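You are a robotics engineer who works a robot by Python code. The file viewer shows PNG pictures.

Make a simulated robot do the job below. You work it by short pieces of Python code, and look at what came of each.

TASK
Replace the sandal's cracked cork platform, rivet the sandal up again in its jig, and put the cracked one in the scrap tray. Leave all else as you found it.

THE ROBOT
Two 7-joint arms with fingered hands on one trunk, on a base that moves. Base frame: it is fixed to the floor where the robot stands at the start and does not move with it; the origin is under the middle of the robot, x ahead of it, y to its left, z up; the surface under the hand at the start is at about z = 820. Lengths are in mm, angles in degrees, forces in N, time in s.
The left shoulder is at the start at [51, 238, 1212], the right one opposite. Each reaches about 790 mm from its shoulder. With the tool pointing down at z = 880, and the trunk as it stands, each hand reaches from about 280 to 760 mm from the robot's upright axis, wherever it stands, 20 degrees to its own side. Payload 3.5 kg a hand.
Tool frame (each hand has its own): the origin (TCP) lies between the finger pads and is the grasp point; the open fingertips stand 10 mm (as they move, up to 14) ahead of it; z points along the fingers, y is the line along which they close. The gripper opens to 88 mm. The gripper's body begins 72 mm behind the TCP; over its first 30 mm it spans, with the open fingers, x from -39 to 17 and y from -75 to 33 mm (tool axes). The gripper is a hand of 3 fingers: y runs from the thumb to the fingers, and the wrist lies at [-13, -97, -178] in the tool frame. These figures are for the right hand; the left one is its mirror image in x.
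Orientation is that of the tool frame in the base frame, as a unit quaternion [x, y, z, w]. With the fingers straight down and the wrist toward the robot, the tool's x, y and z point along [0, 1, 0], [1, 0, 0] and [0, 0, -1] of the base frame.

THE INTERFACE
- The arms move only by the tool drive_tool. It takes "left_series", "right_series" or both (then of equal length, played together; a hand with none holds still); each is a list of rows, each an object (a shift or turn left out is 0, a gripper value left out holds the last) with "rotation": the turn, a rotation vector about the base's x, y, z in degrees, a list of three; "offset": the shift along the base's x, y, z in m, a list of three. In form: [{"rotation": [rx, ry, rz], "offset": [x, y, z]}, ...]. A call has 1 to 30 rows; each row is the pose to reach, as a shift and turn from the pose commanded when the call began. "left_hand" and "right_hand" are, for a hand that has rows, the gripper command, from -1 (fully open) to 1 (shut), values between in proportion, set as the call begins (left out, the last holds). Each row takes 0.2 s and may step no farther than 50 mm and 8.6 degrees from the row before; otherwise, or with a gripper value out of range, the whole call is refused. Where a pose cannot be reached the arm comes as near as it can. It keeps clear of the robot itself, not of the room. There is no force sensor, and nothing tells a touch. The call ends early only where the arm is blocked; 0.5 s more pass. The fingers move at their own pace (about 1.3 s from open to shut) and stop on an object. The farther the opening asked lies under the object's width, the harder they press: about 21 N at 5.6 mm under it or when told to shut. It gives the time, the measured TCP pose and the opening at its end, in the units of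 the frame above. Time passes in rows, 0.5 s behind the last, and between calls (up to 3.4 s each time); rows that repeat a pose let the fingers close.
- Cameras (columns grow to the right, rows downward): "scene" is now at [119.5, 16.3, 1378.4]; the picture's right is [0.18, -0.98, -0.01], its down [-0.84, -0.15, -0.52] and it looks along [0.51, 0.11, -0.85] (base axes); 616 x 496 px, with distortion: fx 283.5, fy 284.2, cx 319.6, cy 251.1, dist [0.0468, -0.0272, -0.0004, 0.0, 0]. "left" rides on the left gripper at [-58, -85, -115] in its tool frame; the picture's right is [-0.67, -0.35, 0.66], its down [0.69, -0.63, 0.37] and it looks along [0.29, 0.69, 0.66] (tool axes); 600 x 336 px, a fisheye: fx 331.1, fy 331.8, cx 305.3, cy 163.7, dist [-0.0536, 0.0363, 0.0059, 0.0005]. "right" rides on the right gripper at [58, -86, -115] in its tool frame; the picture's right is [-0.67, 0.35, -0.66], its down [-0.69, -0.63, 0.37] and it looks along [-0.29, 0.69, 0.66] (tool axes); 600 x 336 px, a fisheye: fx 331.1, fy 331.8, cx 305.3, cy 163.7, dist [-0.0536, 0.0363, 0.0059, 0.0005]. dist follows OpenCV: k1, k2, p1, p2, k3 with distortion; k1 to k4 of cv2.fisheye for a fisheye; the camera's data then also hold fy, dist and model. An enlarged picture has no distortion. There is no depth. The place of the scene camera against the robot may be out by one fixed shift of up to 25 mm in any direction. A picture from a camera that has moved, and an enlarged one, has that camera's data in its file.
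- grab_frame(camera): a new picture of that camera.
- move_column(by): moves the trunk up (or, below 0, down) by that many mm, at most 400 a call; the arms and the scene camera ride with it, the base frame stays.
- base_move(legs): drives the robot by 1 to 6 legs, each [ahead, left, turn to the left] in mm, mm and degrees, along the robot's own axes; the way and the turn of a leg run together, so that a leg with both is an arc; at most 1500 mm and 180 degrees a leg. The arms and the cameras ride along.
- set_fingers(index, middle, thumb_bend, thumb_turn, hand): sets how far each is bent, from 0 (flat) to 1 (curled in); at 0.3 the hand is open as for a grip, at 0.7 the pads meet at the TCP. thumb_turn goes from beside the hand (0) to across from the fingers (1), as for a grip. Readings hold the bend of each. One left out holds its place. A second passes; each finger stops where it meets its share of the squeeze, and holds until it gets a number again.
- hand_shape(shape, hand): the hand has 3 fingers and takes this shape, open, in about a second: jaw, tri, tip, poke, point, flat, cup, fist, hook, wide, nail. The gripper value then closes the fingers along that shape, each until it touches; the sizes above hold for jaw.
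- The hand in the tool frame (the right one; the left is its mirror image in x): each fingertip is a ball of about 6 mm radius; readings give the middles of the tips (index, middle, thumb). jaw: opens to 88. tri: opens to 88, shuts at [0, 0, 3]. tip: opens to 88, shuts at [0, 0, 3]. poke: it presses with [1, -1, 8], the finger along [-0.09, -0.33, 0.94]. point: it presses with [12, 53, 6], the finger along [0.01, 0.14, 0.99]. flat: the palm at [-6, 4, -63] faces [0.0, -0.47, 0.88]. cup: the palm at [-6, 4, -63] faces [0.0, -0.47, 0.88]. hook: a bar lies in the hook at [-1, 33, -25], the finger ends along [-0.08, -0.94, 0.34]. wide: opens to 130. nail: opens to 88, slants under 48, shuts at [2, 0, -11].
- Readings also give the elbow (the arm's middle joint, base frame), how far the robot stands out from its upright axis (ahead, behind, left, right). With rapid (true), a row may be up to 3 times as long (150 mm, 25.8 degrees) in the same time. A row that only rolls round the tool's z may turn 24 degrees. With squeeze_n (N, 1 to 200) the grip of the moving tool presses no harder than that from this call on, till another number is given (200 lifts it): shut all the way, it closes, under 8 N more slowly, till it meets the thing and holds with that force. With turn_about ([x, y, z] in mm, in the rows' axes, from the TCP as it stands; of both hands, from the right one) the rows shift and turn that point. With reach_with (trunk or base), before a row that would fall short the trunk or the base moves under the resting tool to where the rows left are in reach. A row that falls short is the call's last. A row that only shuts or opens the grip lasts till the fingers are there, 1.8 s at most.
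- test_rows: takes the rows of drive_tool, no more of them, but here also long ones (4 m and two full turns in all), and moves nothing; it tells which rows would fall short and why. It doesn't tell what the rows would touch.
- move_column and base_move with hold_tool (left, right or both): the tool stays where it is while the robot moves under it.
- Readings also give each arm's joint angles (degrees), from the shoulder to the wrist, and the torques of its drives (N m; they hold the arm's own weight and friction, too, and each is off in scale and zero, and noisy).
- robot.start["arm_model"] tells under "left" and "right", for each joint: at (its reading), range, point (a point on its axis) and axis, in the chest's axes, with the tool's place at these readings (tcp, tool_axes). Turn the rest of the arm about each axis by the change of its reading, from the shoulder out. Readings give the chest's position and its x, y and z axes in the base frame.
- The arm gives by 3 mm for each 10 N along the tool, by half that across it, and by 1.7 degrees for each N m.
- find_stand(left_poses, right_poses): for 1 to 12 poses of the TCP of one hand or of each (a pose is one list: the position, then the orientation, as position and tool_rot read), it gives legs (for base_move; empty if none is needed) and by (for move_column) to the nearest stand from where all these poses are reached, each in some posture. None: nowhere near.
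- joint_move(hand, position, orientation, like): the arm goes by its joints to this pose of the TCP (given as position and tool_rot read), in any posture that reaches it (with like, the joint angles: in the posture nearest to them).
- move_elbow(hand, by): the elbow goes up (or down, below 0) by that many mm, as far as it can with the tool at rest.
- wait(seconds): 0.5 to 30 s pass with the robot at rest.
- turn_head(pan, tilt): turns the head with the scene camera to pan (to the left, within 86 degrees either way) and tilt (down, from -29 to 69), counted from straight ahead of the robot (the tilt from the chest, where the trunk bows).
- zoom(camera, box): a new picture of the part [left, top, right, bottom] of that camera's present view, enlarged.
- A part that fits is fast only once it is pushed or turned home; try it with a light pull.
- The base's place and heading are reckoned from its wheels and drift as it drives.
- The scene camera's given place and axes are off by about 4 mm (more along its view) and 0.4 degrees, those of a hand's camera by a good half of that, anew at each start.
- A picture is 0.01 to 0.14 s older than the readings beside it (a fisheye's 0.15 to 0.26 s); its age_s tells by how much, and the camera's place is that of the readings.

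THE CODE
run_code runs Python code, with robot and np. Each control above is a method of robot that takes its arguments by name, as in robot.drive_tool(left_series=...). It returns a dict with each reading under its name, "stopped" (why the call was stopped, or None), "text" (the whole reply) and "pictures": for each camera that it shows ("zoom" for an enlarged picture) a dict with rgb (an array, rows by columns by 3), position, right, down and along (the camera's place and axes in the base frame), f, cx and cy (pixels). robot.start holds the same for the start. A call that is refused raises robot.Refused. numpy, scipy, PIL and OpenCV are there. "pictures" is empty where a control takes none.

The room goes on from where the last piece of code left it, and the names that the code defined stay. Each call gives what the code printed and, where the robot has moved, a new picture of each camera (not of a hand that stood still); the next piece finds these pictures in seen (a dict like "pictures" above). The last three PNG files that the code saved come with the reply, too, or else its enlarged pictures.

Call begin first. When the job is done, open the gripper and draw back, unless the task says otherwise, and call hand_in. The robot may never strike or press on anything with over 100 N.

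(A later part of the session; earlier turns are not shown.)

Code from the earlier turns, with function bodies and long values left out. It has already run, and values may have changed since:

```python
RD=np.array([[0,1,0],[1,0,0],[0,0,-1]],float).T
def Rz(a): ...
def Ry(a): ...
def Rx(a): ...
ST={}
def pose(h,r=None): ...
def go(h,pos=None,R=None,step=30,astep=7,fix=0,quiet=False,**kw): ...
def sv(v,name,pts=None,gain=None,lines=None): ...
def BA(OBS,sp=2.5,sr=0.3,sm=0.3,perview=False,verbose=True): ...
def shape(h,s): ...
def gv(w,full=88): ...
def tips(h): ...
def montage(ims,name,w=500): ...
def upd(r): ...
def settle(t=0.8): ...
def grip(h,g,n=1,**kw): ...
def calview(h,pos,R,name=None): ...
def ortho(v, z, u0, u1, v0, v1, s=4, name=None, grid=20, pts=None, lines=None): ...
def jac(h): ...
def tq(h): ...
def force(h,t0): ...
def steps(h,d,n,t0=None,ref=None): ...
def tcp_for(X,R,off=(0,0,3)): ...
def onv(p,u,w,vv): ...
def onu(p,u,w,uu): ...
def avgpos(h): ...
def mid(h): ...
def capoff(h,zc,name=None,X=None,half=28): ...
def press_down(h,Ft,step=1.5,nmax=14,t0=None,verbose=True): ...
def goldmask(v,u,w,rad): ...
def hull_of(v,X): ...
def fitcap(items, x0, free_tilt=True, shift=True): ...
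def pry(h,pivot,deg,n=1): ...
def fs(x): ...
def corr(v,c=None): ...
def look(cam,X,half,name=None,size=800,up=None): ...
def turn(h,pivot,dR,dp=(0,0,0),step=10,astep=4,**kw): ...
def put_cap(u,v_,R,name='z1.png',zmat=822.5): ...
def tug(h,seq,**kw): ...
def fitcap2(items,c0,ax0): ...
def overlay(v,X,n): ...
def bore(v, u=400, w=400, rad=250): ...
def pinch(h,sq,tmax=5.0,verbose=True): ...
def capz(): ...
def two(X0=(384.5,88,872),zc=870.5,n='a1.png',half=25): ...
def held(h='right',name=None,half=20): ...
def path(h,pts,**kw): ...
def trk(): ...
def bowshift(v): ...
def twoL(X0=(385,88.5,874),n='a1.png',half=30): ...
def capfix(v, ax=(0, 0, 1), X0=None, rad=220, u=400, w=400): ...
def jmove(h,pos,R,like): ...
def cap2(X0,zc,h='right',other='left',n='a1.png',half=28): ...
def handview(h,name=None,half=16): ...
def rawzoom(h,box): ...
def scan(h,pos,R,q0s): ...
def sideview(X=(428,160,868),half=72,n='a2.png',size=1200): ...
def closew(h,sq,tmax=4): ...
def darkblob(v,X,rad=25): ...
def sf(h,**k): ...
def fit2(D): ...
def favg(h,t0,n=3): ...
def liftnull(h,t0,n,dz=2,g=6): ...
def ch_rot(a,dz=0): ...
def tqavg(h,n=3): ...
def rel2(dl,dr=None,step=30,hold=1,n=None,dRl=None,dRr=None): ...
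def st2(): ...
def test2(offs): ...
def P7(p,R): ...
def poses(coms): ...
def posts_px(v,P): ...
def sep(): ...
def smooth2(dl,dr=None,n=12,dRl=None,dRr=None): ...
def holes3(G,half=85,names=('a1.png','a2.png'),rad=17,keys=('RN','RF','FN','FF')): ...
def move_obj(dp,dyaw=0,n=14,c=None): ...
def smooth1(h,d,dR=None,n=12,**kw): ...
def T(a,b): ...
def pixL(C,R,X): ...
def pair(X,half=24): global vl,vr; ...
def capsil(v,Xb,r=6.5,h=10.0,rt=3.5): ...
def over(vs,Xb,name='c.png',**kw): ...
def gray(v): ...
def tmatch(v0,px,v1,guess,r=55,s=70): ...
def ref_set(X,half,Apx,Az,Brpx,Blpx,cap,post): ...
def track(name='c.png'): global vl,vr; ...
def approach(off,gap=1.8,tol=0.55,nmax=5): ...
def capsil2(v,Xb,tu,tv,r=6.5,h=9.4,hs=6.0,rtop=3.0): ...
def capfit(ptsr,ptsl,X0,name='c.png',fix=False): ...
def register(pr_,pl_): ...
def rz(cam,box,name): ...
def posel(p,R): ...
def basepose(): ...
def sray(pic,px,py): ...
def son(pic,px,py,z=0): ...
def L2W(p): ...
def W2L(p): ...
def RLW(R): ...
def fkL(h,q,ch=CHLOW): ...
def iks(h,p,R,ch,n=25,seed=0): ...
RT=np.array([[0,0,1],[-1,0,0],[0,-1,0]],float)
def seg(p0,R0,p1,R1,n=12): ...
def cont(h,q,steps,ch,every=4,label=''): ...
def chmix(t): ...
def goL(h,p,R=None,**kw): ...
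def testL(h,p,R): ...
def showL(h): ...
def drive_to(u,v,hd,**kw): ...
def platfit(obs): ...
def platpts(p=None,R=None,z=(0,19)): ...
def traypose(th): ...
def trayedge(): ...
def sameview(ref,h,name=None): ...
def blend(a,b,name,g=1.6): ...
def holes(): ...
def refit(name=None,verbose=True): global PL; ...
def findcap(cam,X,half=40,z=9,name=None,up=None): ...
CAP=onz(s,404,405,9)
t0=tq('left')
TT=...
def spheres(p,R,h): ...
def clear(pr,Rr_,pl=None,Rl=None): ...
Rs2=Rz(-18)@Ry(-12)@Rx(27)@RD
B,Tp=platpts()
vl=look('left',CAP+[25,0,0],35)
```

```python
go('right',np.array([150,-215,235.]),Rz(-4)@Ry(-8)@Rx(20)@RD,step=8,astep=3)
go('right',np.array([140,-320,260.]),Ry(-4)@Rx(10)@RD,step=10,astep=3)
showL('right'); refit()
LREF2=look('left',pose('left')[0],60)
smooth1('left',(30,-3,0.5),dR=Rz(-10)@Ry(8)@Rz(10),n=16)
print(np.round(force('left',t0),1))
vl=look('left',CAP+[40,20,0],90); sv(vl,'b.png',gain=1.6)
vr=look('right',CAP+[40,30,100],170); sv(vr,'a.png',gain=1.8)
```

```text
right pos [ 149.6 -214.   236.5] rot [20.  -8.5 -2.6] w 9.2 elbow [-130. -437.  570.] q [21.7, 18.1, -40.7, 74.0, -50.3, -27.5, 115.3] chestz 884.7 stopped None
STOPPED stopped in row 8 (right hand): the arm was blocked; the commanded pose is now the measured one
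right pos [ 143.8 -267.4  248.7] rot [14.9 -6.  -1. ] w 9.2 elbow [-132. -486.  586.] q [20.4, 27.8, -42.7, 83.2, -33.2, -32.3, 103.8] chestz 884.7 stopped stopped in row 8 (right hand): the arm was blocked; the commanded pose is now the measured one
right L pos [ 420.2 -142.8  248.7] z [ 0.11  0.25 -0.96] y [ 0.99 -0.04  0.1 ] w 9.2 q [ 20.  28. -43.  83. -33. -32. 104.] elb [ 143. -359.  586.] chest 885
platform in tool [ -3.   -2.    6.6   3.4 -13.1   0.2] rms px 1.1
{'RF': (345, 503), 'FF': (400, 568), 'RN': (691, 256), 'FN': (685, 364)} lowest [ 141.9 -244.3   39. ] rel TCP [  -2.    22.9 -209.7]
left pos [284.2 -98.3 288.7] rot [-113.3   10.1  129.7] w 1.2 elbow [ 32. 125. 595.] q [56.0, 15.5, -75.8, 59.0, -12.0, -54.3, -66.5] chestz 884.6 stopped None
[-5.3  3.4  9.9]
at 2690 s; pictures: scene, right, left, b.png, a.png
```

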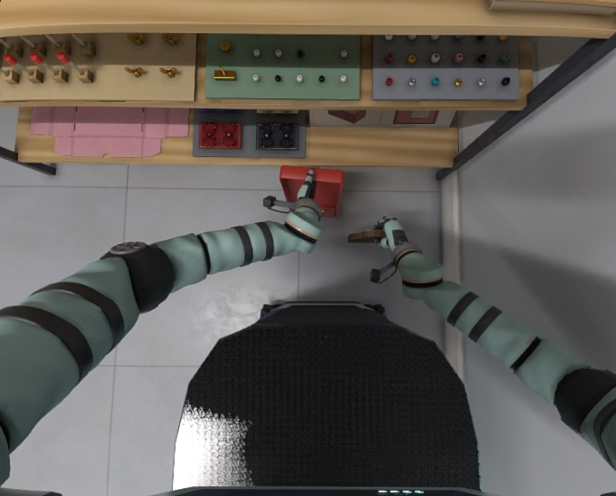

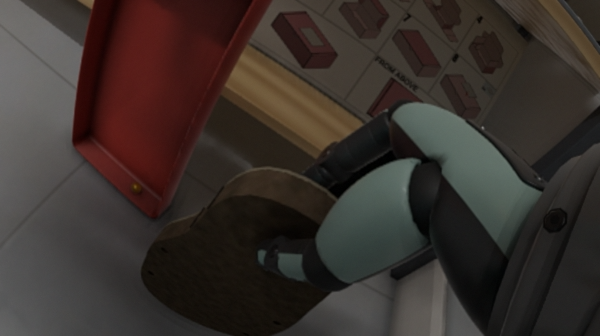

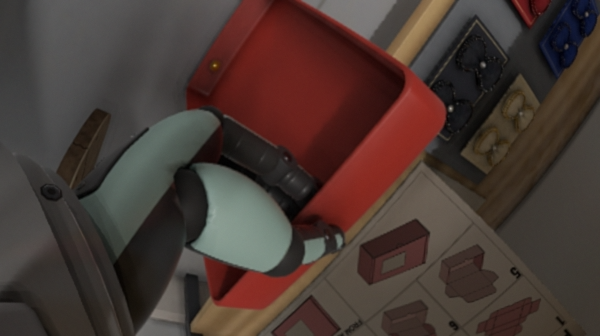

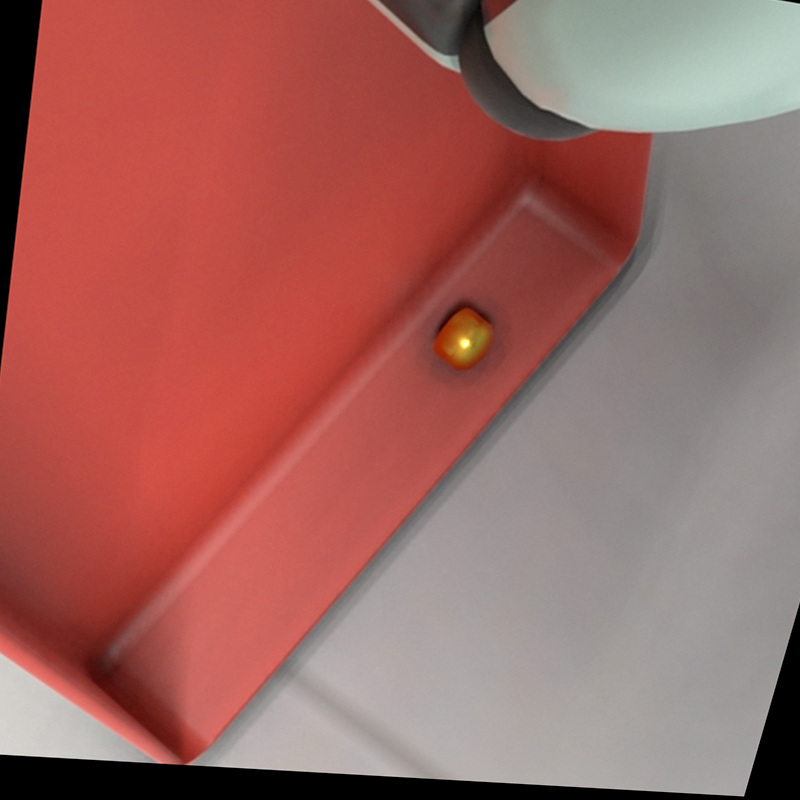

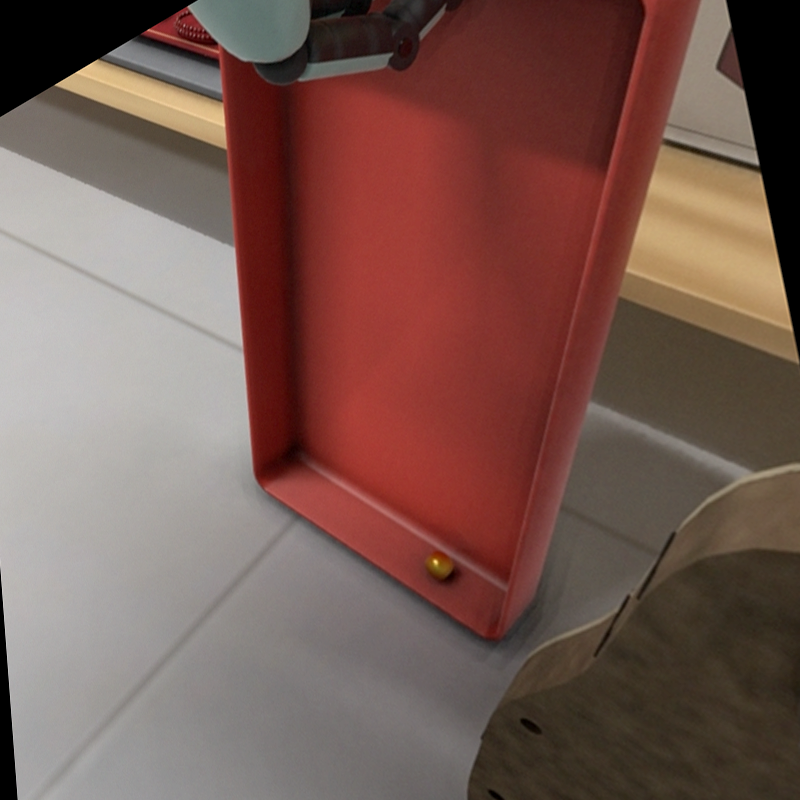

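```python
print(ST['stands out'])
go('right',np.array([140,-235,250.]),step=8)
print(ST['stands out'])
smooth1('left',(0,0,14),n=14)
upd(robot.wait(seconds=2))
vl=look('left',CAP+[40,20,10],90); sv(vl,'b.png',gain=1.6)
vr=look('right',CAP+[40,30,100],170); sv(vr,'a.png',gain=1.8)
```

```text
[576.0, 252.0, 319.0, 434.0]
right pos [ 140.2 -235.2  250.6] rot [15. -6. -1.] w 8.9 elbow [-134. -463.  573.] q [20.5, 23.4, -43.2, 82.7, -33.6, -35.3, 102.3] chestz 884.6 stopped None
[576.0, 252.0, 318.0, 411.0]
left pos [281.7 -96.3 301.4] rot [-112.9   10.2  129.7] w 0.1 elbow [ 31. 136. 595.] q [55.4, 18.0, -74.8, 64.9, -9.3, -57.5, -68.7] chestz 884.6 stopped None
at 2698 s; pictures: scene, right, left, b.png, a.png
```

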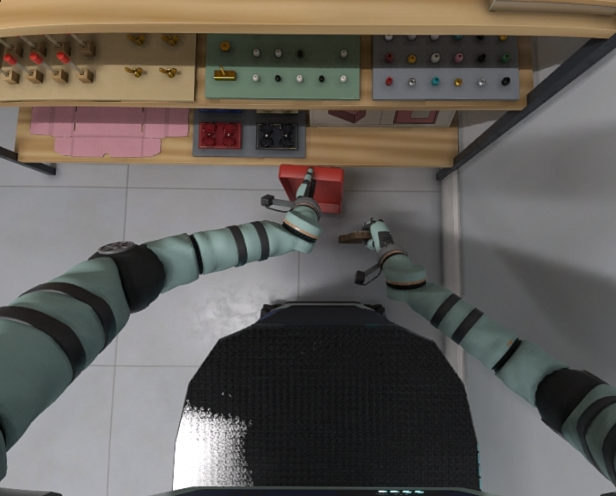

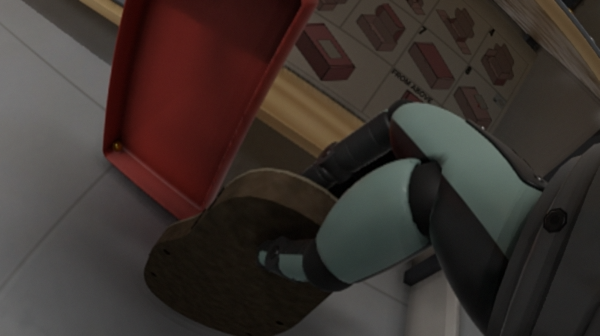

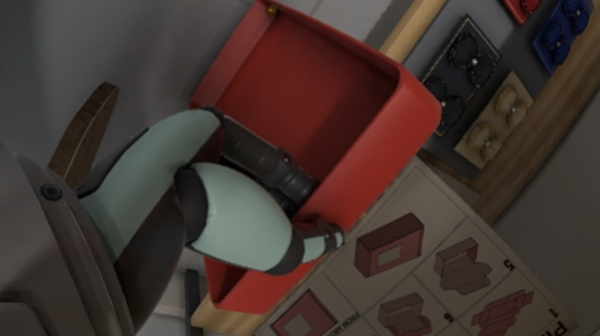

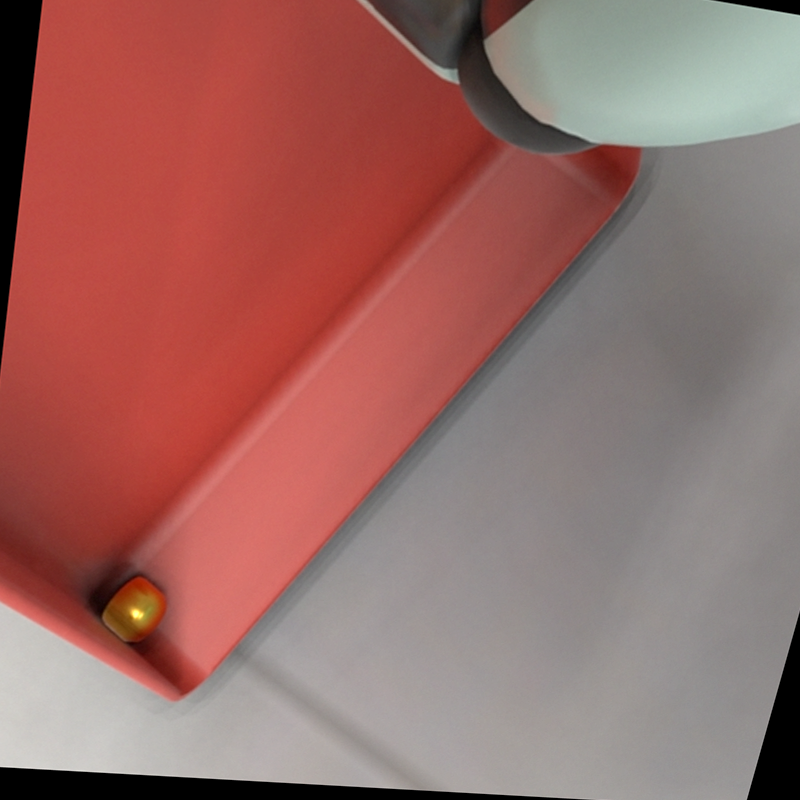

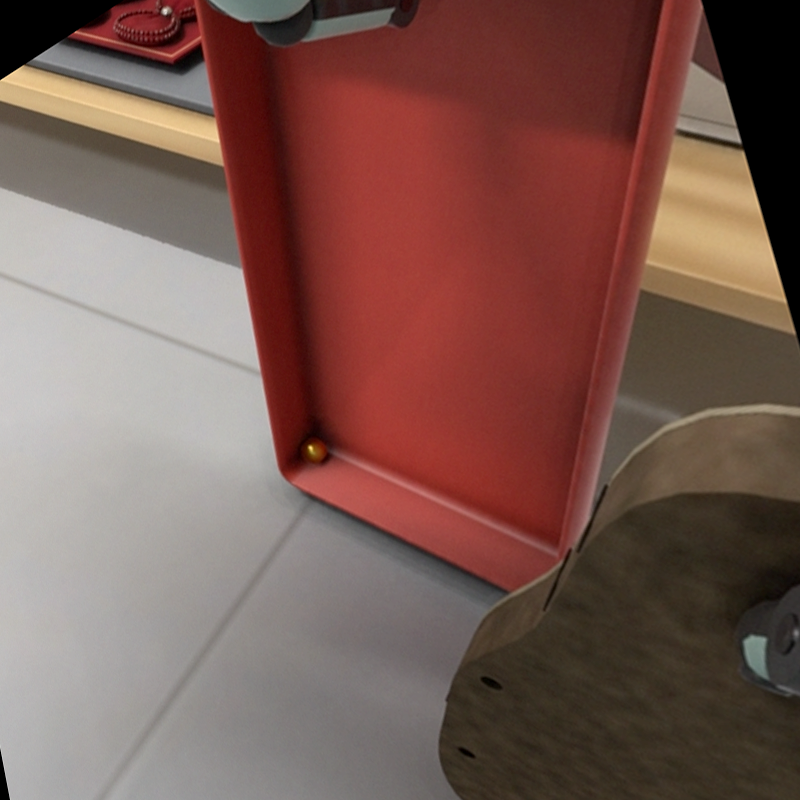

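```python
def traytilt(name=None):
    p,R=pose('left')
    v=look('right',p+[-20,0,-150],190)
    return v
Lc=lambda: look('left',pose('left')[0],60,up=-pose('left')[1][:,1])
L0=Lc()
smooth1('left',(0,0,10),dR=Rz(-10)@Ry(10)@Rz(10),n=16)
upd(robot.wait(seconds=2))
L1=Lc()
upd(robot.wait(seconds=10))
L2=Lc()
blend(L1,L2,'a.png')
vl=look('left',pose('left')[0]+[-60,10,-275],100); sv(vl,'b.png',gain=1.6)
vr=look('right',pose('left')[0]+[-40,10,-170],170); sv(vr,'c.png',gain=1.8)
```

```text
left pos [284.8 -95.6 311.9] rot [-101.2    9.3  138.7] w 0.7 elbow [ 50. 148. 605.] q [58.2, 21.0, -72.9, 72.0, 10.9, -62.2, -80.7] chestz 884.5 stopped None
at 2715 s; pictures: scene, left, a.png, b.png, c.png
```

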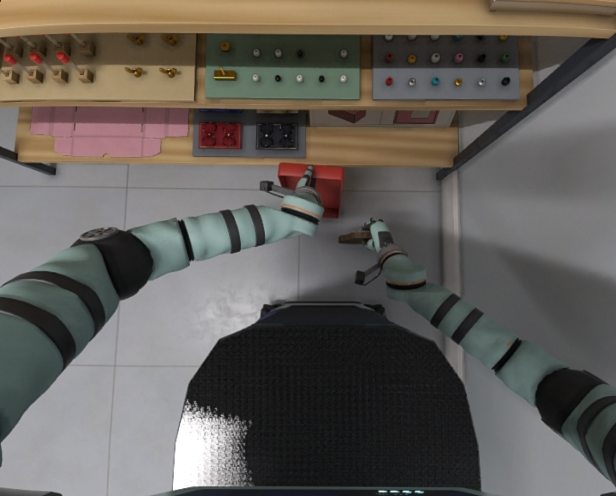

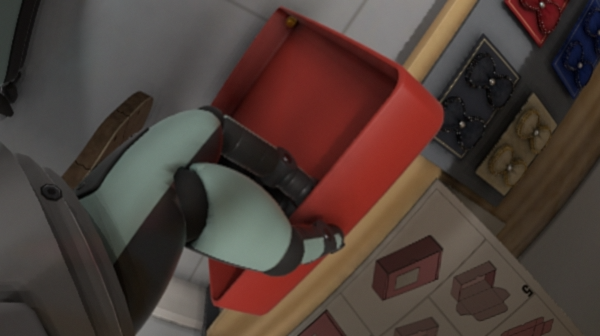

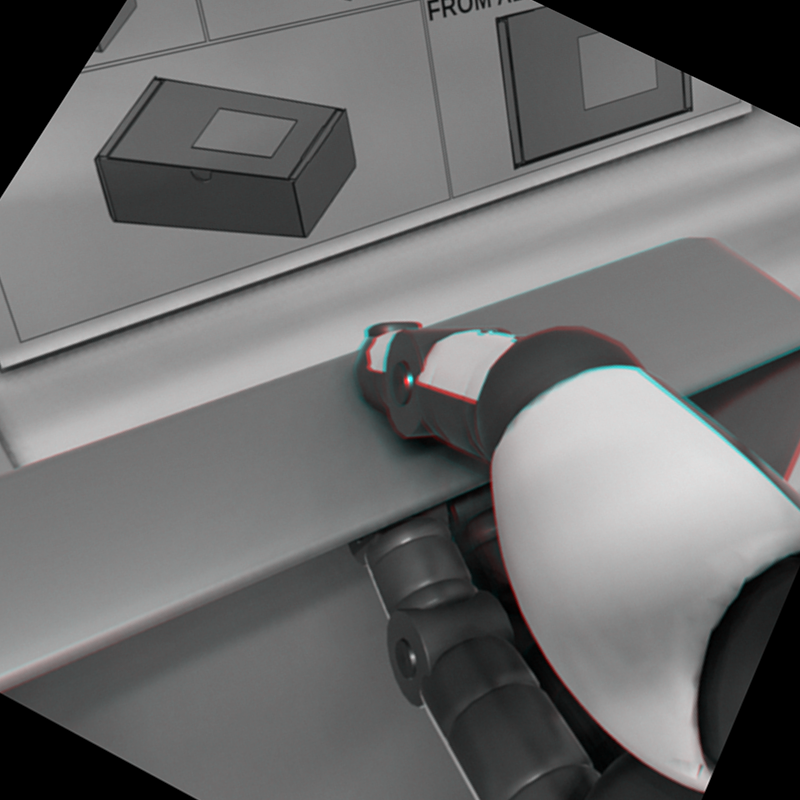

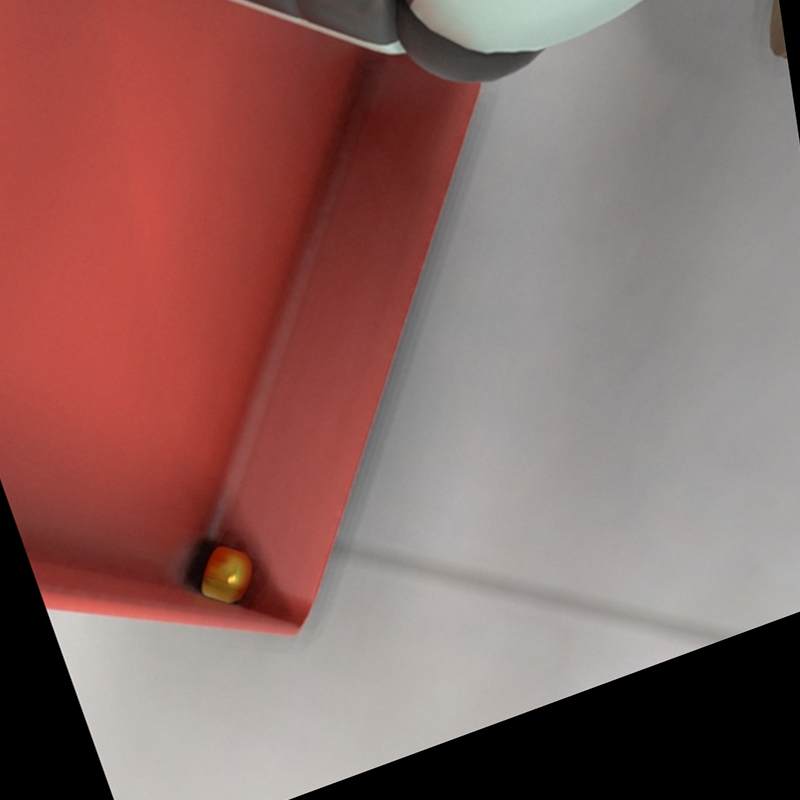

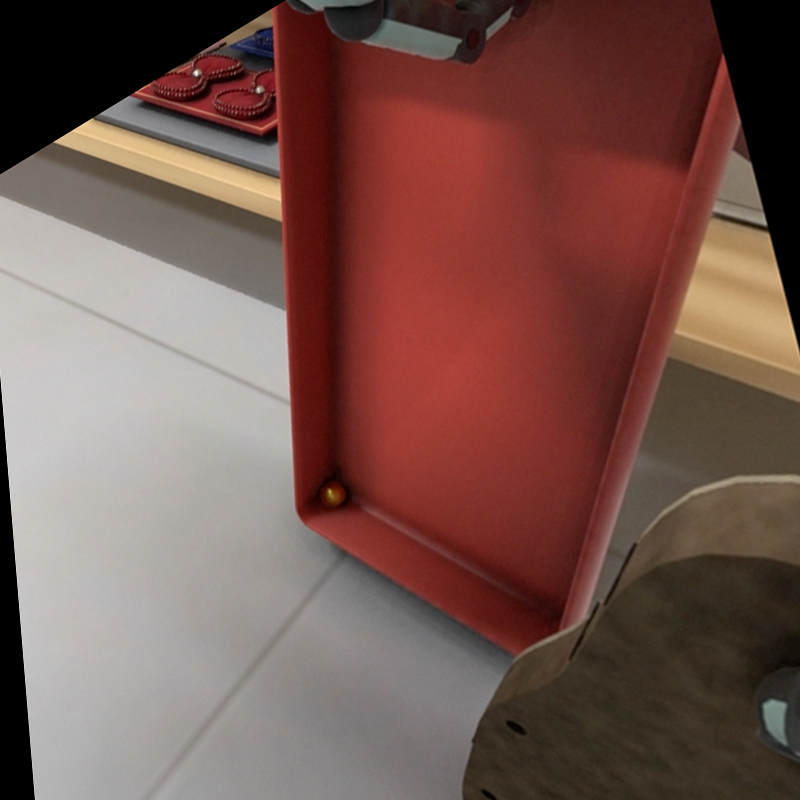

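```python
c=TT((332,493),(227,574)); print(c, c[0]-pose('left')[0])
k=TT((300,520),(300,632)); print(k, k[0]-pose('left')[0])
drive_to(-300,-50,0)
print(basepose(), ST['stands out'])
vl=look('left',pose('left')[0]+[-40,40,-275],100); sv(vl,'b.png',gain=1.6)
```

```text
(array([256.88, -33.83,  33.79]), array([0.01, 0.01])) [ -27.92   61.64 -278.01]
(array([237.1 , -24.52,  24.71]), array([0.69, 0.69])) [ -47.69   70.95 -287.09]
base None [-298.6  -49.8    0.3]
[-298.62  -49.75    0.3 ] [576.0, 262.0, 340.0, 411.0]
at 2717 s; pictures: scene, right, left, b.png
```

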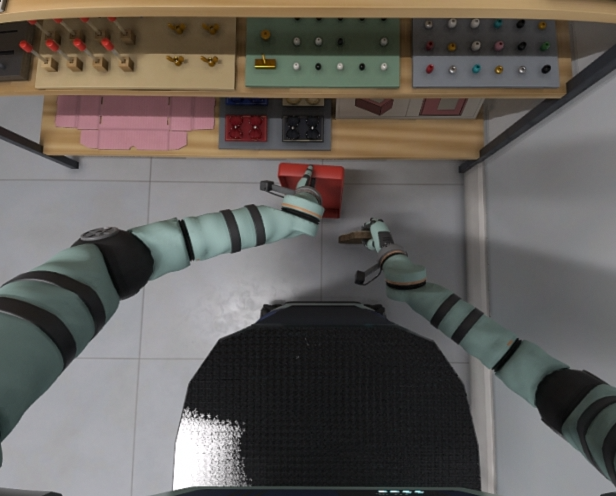

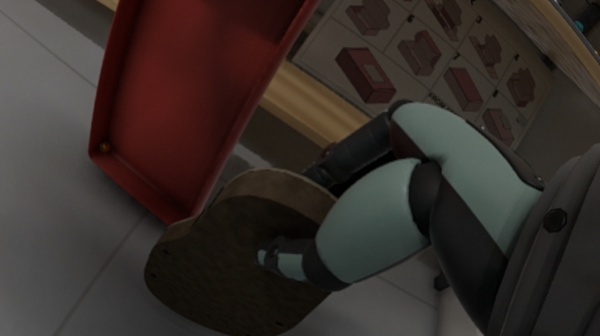

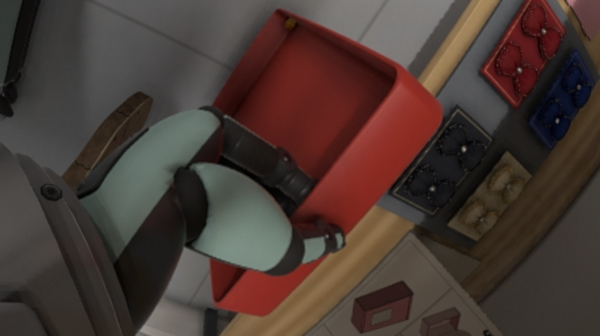

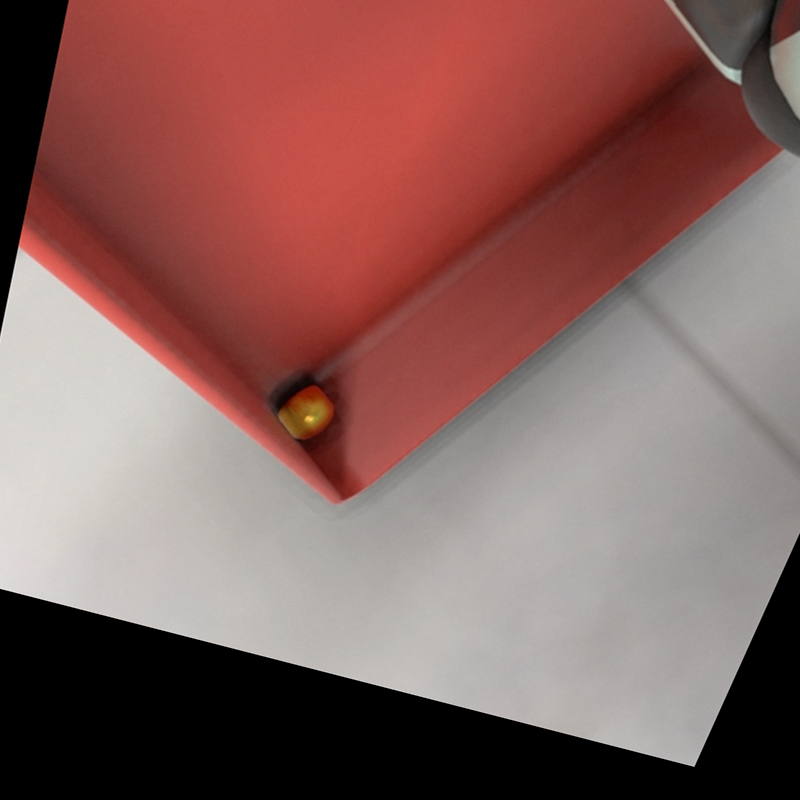

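```python
RTc=Rz(-10)@Ry(23)@RT
p,R=pose('left')
go('left',p+[-15,30,30],RTc,step=5,astep=1)
def capcheck(name='b.png'):
    p,R=pose('left')
    v=look('left',p+[-45,55,-275],80); sv(v,name,gain=1.6); return v
for vv in (100,260,418):
    drive_to(-330,vv,0)
print(basepose(), ST['stands out'])
goL('right',(450,-230,400),Ry(-3)@Rx(8)@RD,step=15,astep=3); showL('right')
capcheck(); refit('a.png')
```

```text
left pos [246.5  11.8 341.7] rot [-95.    7.9 142.8] w 0.2 elbow [ 25. 270. 613.] q [56.6, 29.3, -70.2, 87.2, 22.6, -72.3, -83.9] chestz 885.0 stopped None
base None [-332.2  100.4    0.3]
base None [-332.7  262.3    0.2]
base None [-327.1  417.1    0.1]
[-327.09  417.15    0.1 ] [561.0, 256.0, 381.0, 413.0]
right pos [124.  188.  400.8] rot [ 8.2 -3.1  0.4] w 8.4 elbow [-159.  -54.  671.] q [18.8, 55.5, -36.5, 120.2, 9.6, -57.0, 89.0] chestz 884.6 stopped None
right L pos [ 450.7 -229.7  400.8] z [ 0.05  0.14 -0.99] y [1.   0.   0.05] w 8.4 q [ 19.  56. -36. 120.  10. -57.  89.] elb [ 167. -471.  671.] chest 885
platform in tool [ -1.4  -4.2   7.1   2.4 -11.6  -0.6] rms px 0.4
{'RF': (337, 516), 'FF': (385, 582), 'RN': (678, 270), 'FN': (671, 374)} lowest [112.9 191.  189.6] rel TCP [ -10.7    3.4 -211.1]
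at 2728 s; pictures: scene, right, left, b.png, a.png
```

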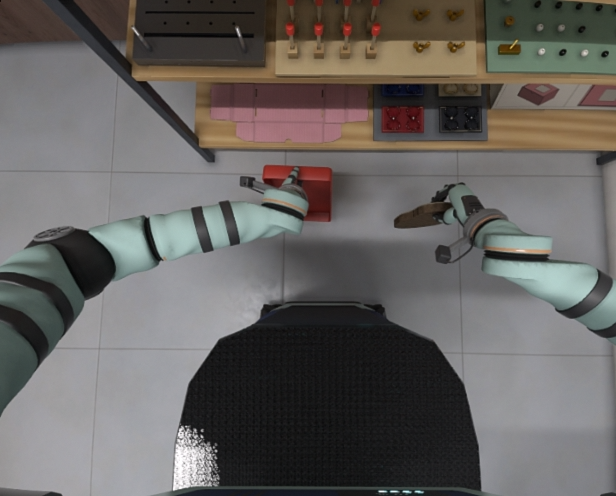

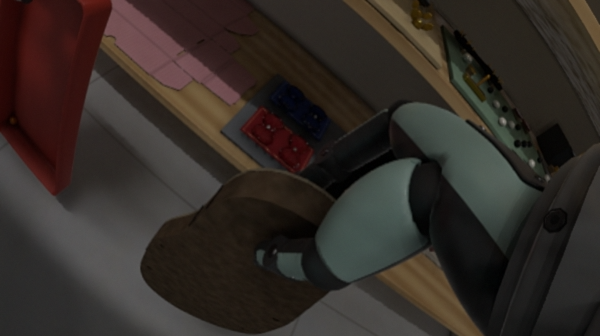

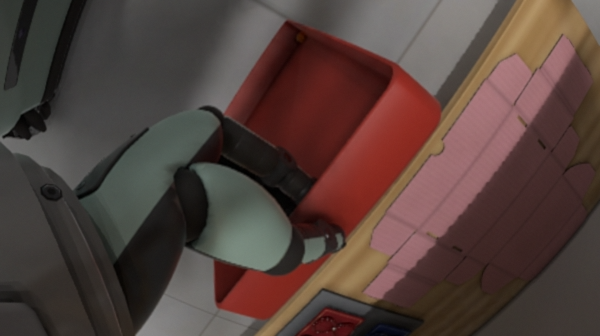

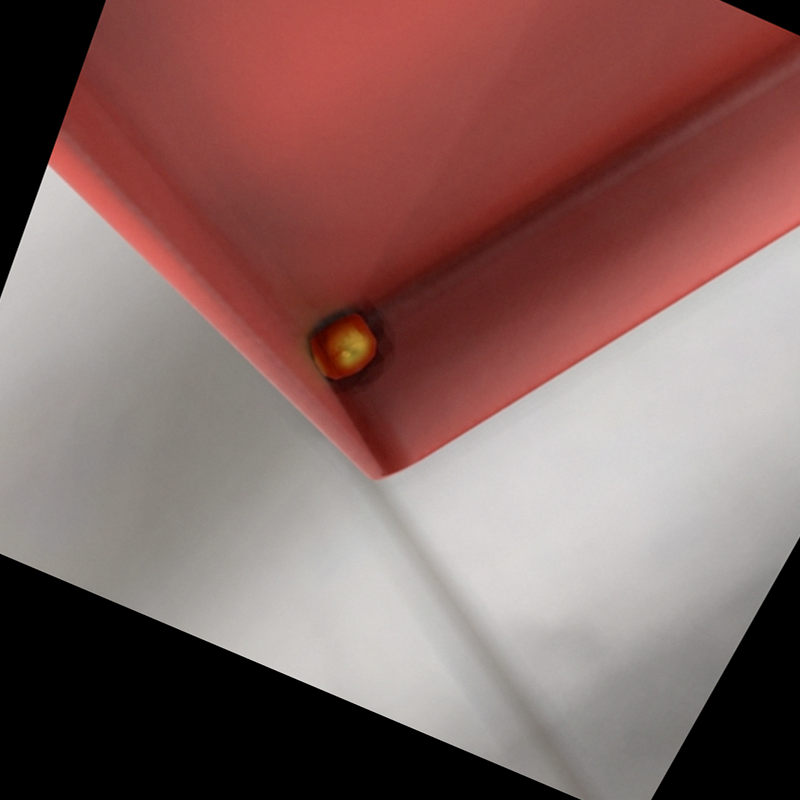

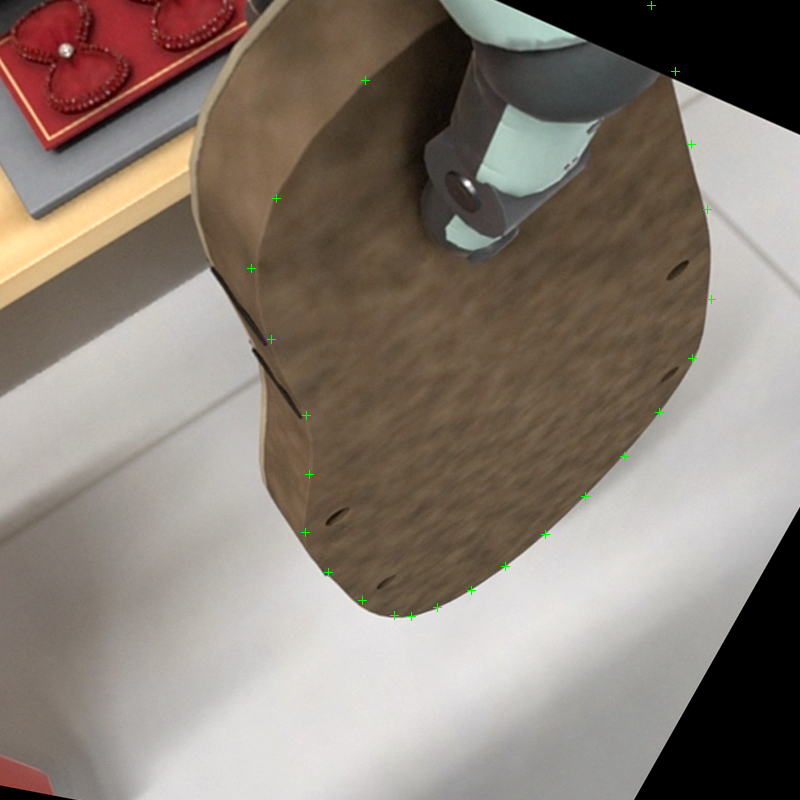

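```python
goL('right',(450,-260,500),Ry(-3)@Rx(8)@RD,step=15)
upd(robot.move_elbow(hand='right',by=-150)); showL('right')
goL('left',(545,120,520),RTc,step=10); showL('left')
L3=Lc(); blend(L2,L3,'a.png')
capcheck()
print(ST['stands out'])
```

```text
right pos [123.5 158.8 498. ] rot [ 7.8 -2.7  0.4] w 8.2 elbow [-147. -103.  748.] q [15.1, 72.3, -25.2, 137.3, 26.4, -64.7, 93.4] chestz 883.0 stopped None
right L pos [ 450.2 -258.4  498. ] z [ 0.05  0.14 -0.99] y [1.   0.   0.05] w 8.1 q [  6.  24.   4. 136.  42. -82.  42.] elb [  73. -358.  599.] chest 885
left pos [216.6 537.7 519.2] rot [-94.9   7.8 143. ] w 0.1 elbow [ 10. 825. 674.] q [58.5, 48.8, -56.4, 125.8, 50.4, -102.1, -79.1] chestz 885.3 stopped None
left L pos [543.9 119.8 519.2] z [ 0.91 -0.16 -0.39] y [-0.38  0.07 -0.92] w 0.1 q [  58.   49.  -56.  126.   50. -102.  -79.] elb [338. 407. 674.] chest 885
[560.0, 256.0, 473.0, 428.0]
at 2736 s; pictures: scene, right, left, a.png, b.png
```

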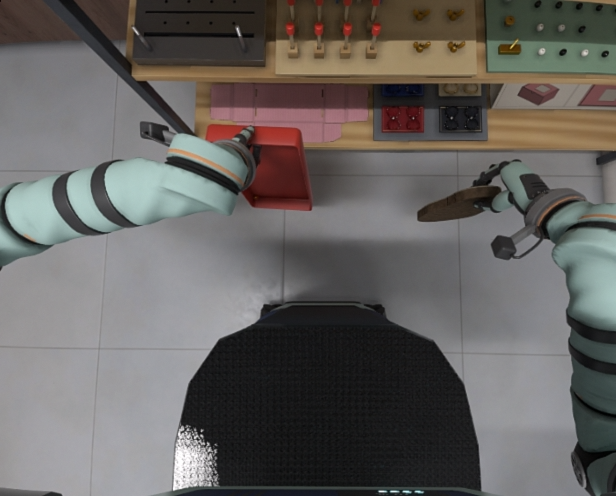

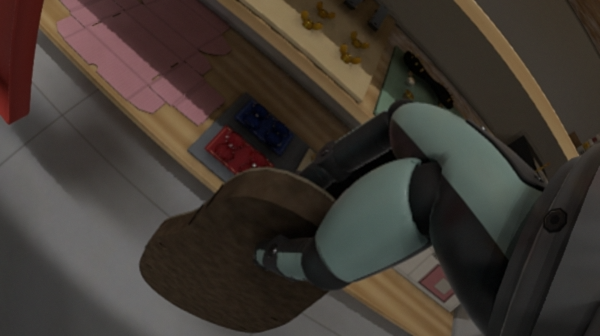

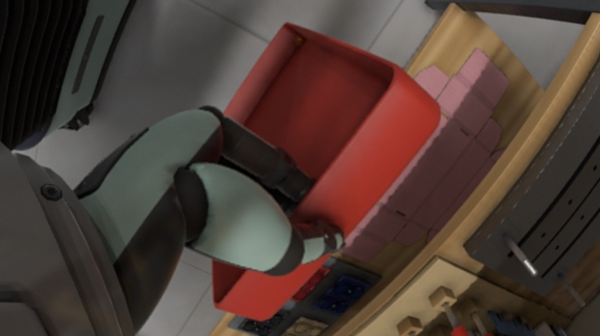

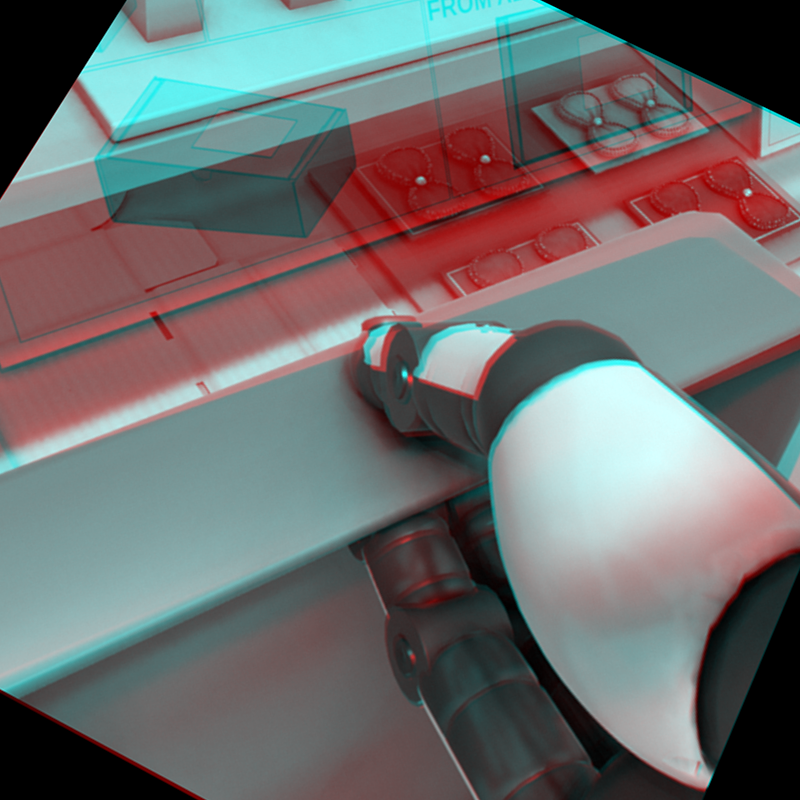

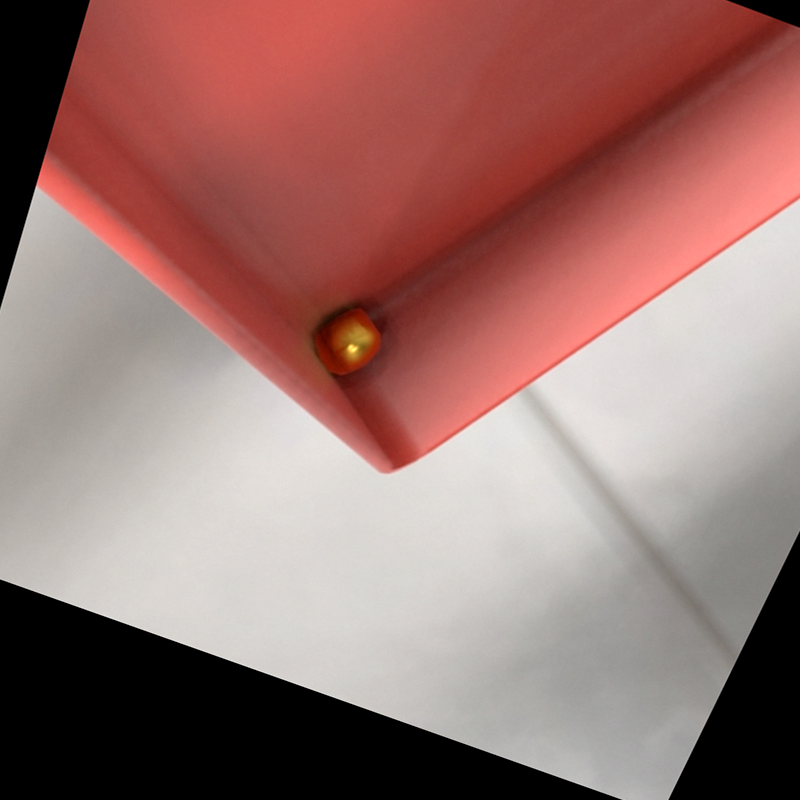

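```python
for b in (100,150):
    upd(robot.move_column(by=b)); print(ST['stopped'], ST['chest position'], ST['trunk travel left (down, up)'])
    showL('left'); showL('right')
upd(robot.turn_head(pan=12,tilt=50))
capcheck()
```

```text
None [-71.8, 527.0, 1009.7] [-101.0, 354.0]
left L pos [545.4 119.6 617.7] z [ 0.91 -0.16 -0.39] y [-0.38  0.07 -0.92] w 0.1 q [ 60.  47. -70. 110.  48. -83. -83.] elb [323. 398. 840.] chest 1010
right L pos [ 450.5 -260.   595.8] z [ 0.04  0.14 -0.99] y [1.   0.   0.05] w 8.3 q [  5.  28.  -4. 122.  40. -74.  43.] elb [  72. -379.  730.] chest 1010
None [-131.0, 550.1, 1173.6] [-251.0, 204.0]
left L pos [544.4 118.5 767.8] z [ 0.9  -0.16 -0.4 ] y [-0.39  0.07 -0.92] w 0.1 q [ 59.  40. -80.  92.  50. -67. -89.] elb [ 294.  369. 1043.] chest 1174
right L pos [ 451.3 -259.9  747.8] z [ 0.04  0.14 -0.99] y [ 1.   -0.    0.04] w 8.3 q [  5.  28. -10. 107.  39. -69.  42.] elb [  70. -376.  900.] chest 1174
at 2742 s; pictures: scene, right, left, b.png
```

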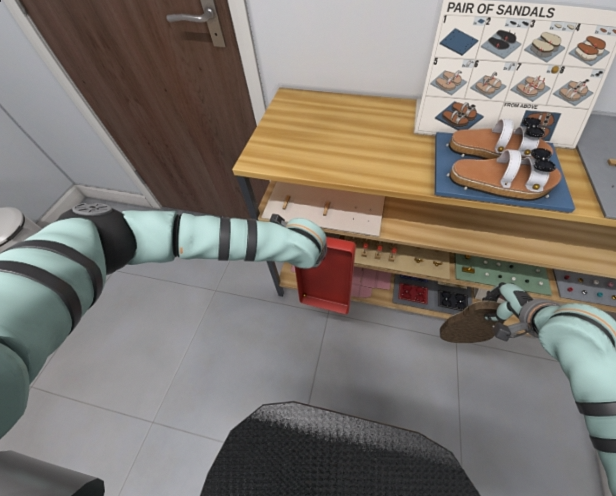

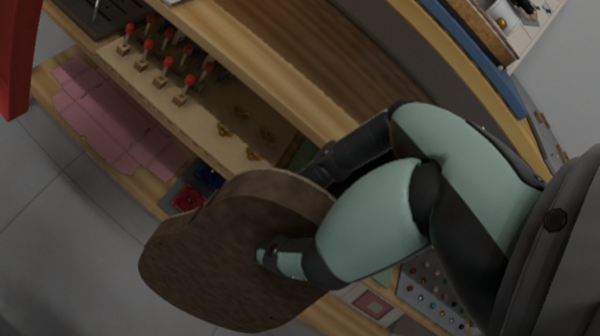

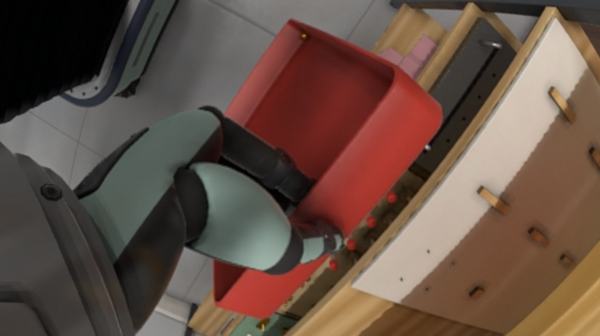

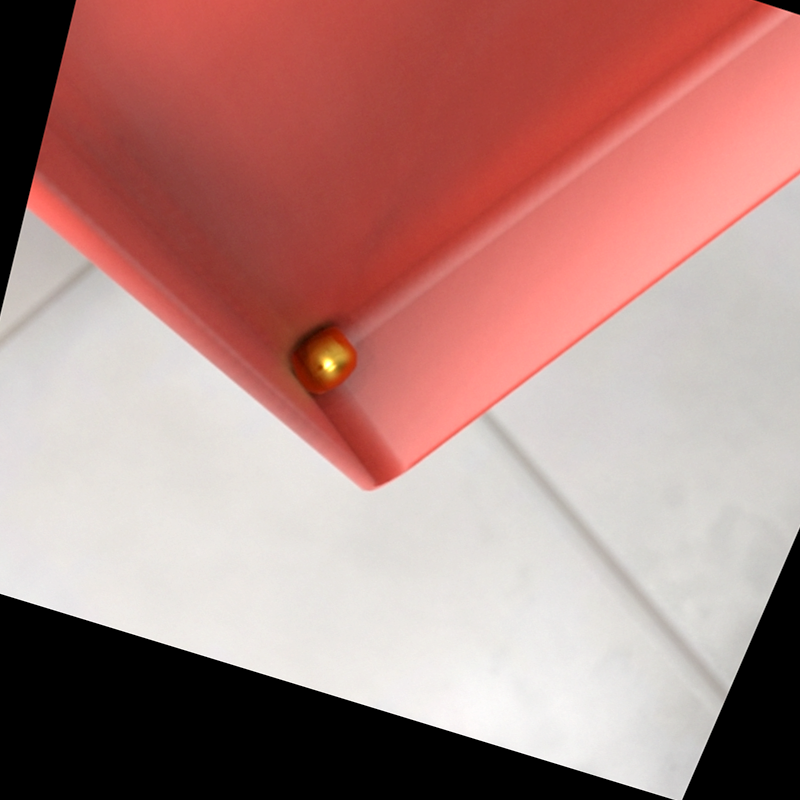

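```python
goL('right',(295,-400,880),Rx(8)@RD,step=15); showL('right')
testL('left',(545,160,1140),RTc)
goL('left',(545,160,1140),RTc,step=10); showL('left')
for yaw,y in ((30,200),(60,220),(91,225)):
    testL('left',(555,y,1125),Rz(yaw)@Ry(23)@RT)
capcheck()
```

```text
right pos [-31.7  16.8 880.8] rot [7.6 0.2 0.4] w 8.3 elbow [-414.  -62. 1028.] q [-31.1, 51.2, 25.3, 134.4, 77.4, -71.8, 35.6] chestz 1175.2 stopped None
right L pos [ 294.7 -400.7  880.8] z [-0.    0.13 -0.99] y [ 1.  0. -0.] w 8.3 q [-31.  51.  25. 134.  77. -72.  36.] elb [ -88. -479. 1028.] chest 1175
every row is in reach
left fingertips at the last pose, as now bent (base frame): [[433.0, 512.0, 1135.0], [426.0, 500.0, 1136.0], [433.0, 506.0, 1145.0]]
Traceback (most recent call last):
  File "code418", line 3, in <module>
    goL('left',(545,160,1140),RTc,step=10); showL('left')
    ~~~^^^^^^^^^^^^^^^^^^^^^^^^^^^^^^^^^^^
  File "code347", line 1, in goL
    def goL(h,p,R=None,**kw): return go(h,L2W(p),None if R is None else RLW(R),**kw)
                                     ~~^^^^^^^^^^^^^^^^^^^^^^^^^^^^^^^^^^^^^^^^^^^^^
  File "code10", line 20, in go
    r=rel(h,pos-p0,R@R0.T,step,astep,quiet=True,**kw)
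  File "code10", line 14, in rel
    r=upd(robot.drive_tool(**a,**kw))
          ~~~~~~~~~~~~~~~~^^^^^^^^^^
Refused: the rows must be a list of 1 to 30 entries
at 2747 s; pictures: scene, right
```

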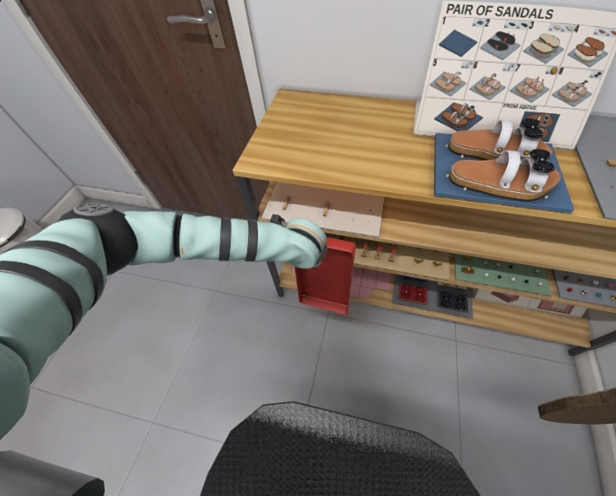

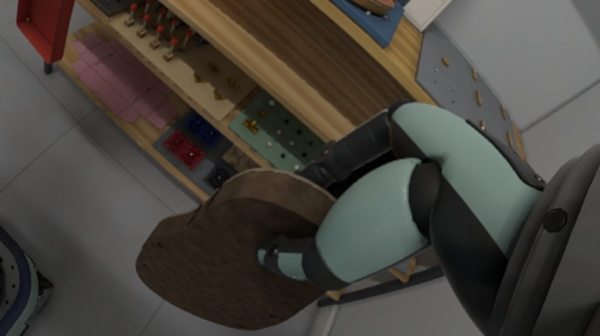

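```python
goL('left',(545,160,1140),RTc,step=14); showL('left')
for yaw,y in ((30,200),(60,220),(91,225)):
    testL('left',(555,y,1125),Rz(yaw)@Ry(23)@RT)
capcheck()
```

```text
left pos [ 219.9  579.9 1140.7] rot [-94.9   8.1 142.7] w 0.1 elbow [ -40.  843. 1262.] q [96.2, 66.4, -66.3, 112.2, 109.4, -96.0, -92.0] chestz 1175.2 stopped None
left L pos [ 547.3  162.  1140.7] z [ 0.91 -0.16 -0.39] y [-0.38  0.07 -0.92] w 0.1 q [ 96.  66. -66. 112. 109. -96. -92.] elb [ 288.  425. 1262.] chest 1175
every row is in reach
left fingertips at the last pose, as now bent (base frame): [[451.0, 546.0, 1119.0], [453.0, 532.0, 1120.0], [455.0, 541.0, 1129.0]]
every row is in reach
left fingertips at the last pose, as now bent (base frame): [[455.0, 564.0, 1119.0], [464.0, 553.0, 1120.0], [461.0, 562.0, 1129.0]]
every row is in reach
left fingertips at the last pose, as now bent (base frame): [[455.0, 566.0, 1119.0], [469.0, 562.0, 1120.0], [461.0, 568.0, 1129.0]]
at 2754 s; pictures: scene, left, b.png
```

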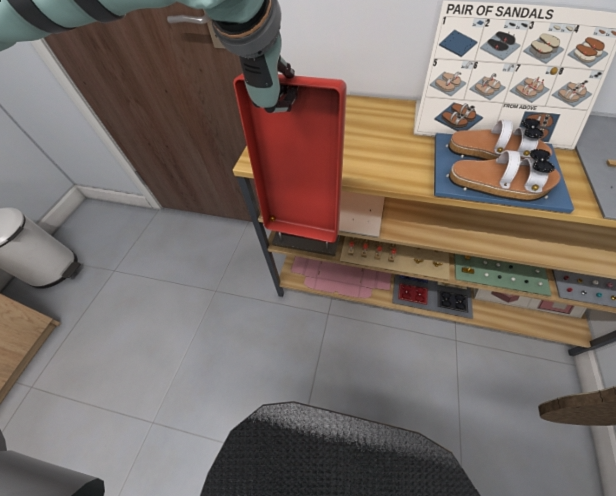

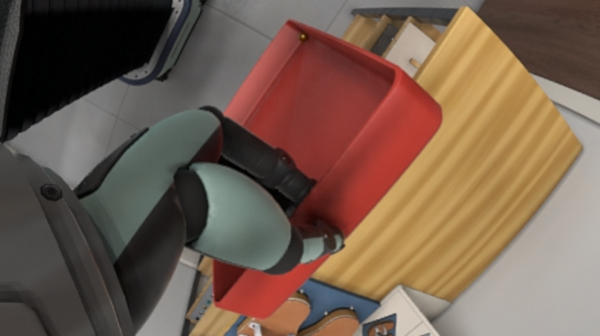

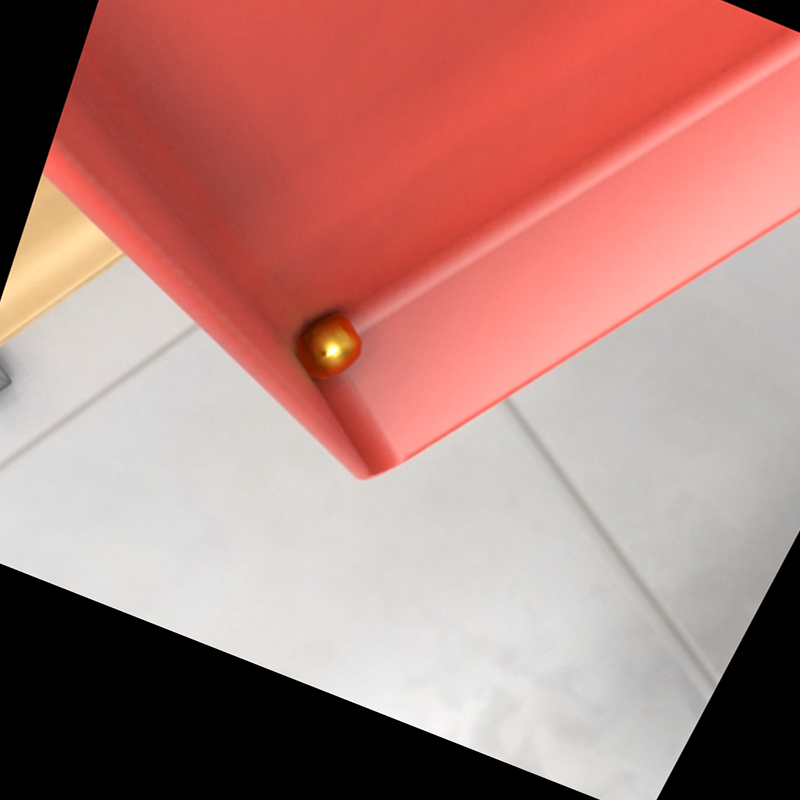

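```python
drive_to(-180,380,0)
drive_to(-39,350,0)
print(basepose())
s=look('scene',np.array([430,120,870.]),90,up=(1,0,0))
LM={'RN':(387.3,147,871.7),'RF':(474.3,148.2,874),'FF':(476.5,86.3,874),'FN':(385.4,86.4,874)}
sv(s,'a.png',pts=[np.array(x) for x in LM.values()])
s2=look('scene',np.array([400,790,820.]),90,up=(1,0,0)); sv(s2,'c.png',pts=[np.array([365,817,820.])])
capcheck()
```

```text
base None [-179.5  377.5    0.5]
base None [-38.9 350.6  -0.1]
[-38.9  350.56  -0.1 ]
at 2759 s; pictures: scene, right, left, a.png, c.png, b.png
```

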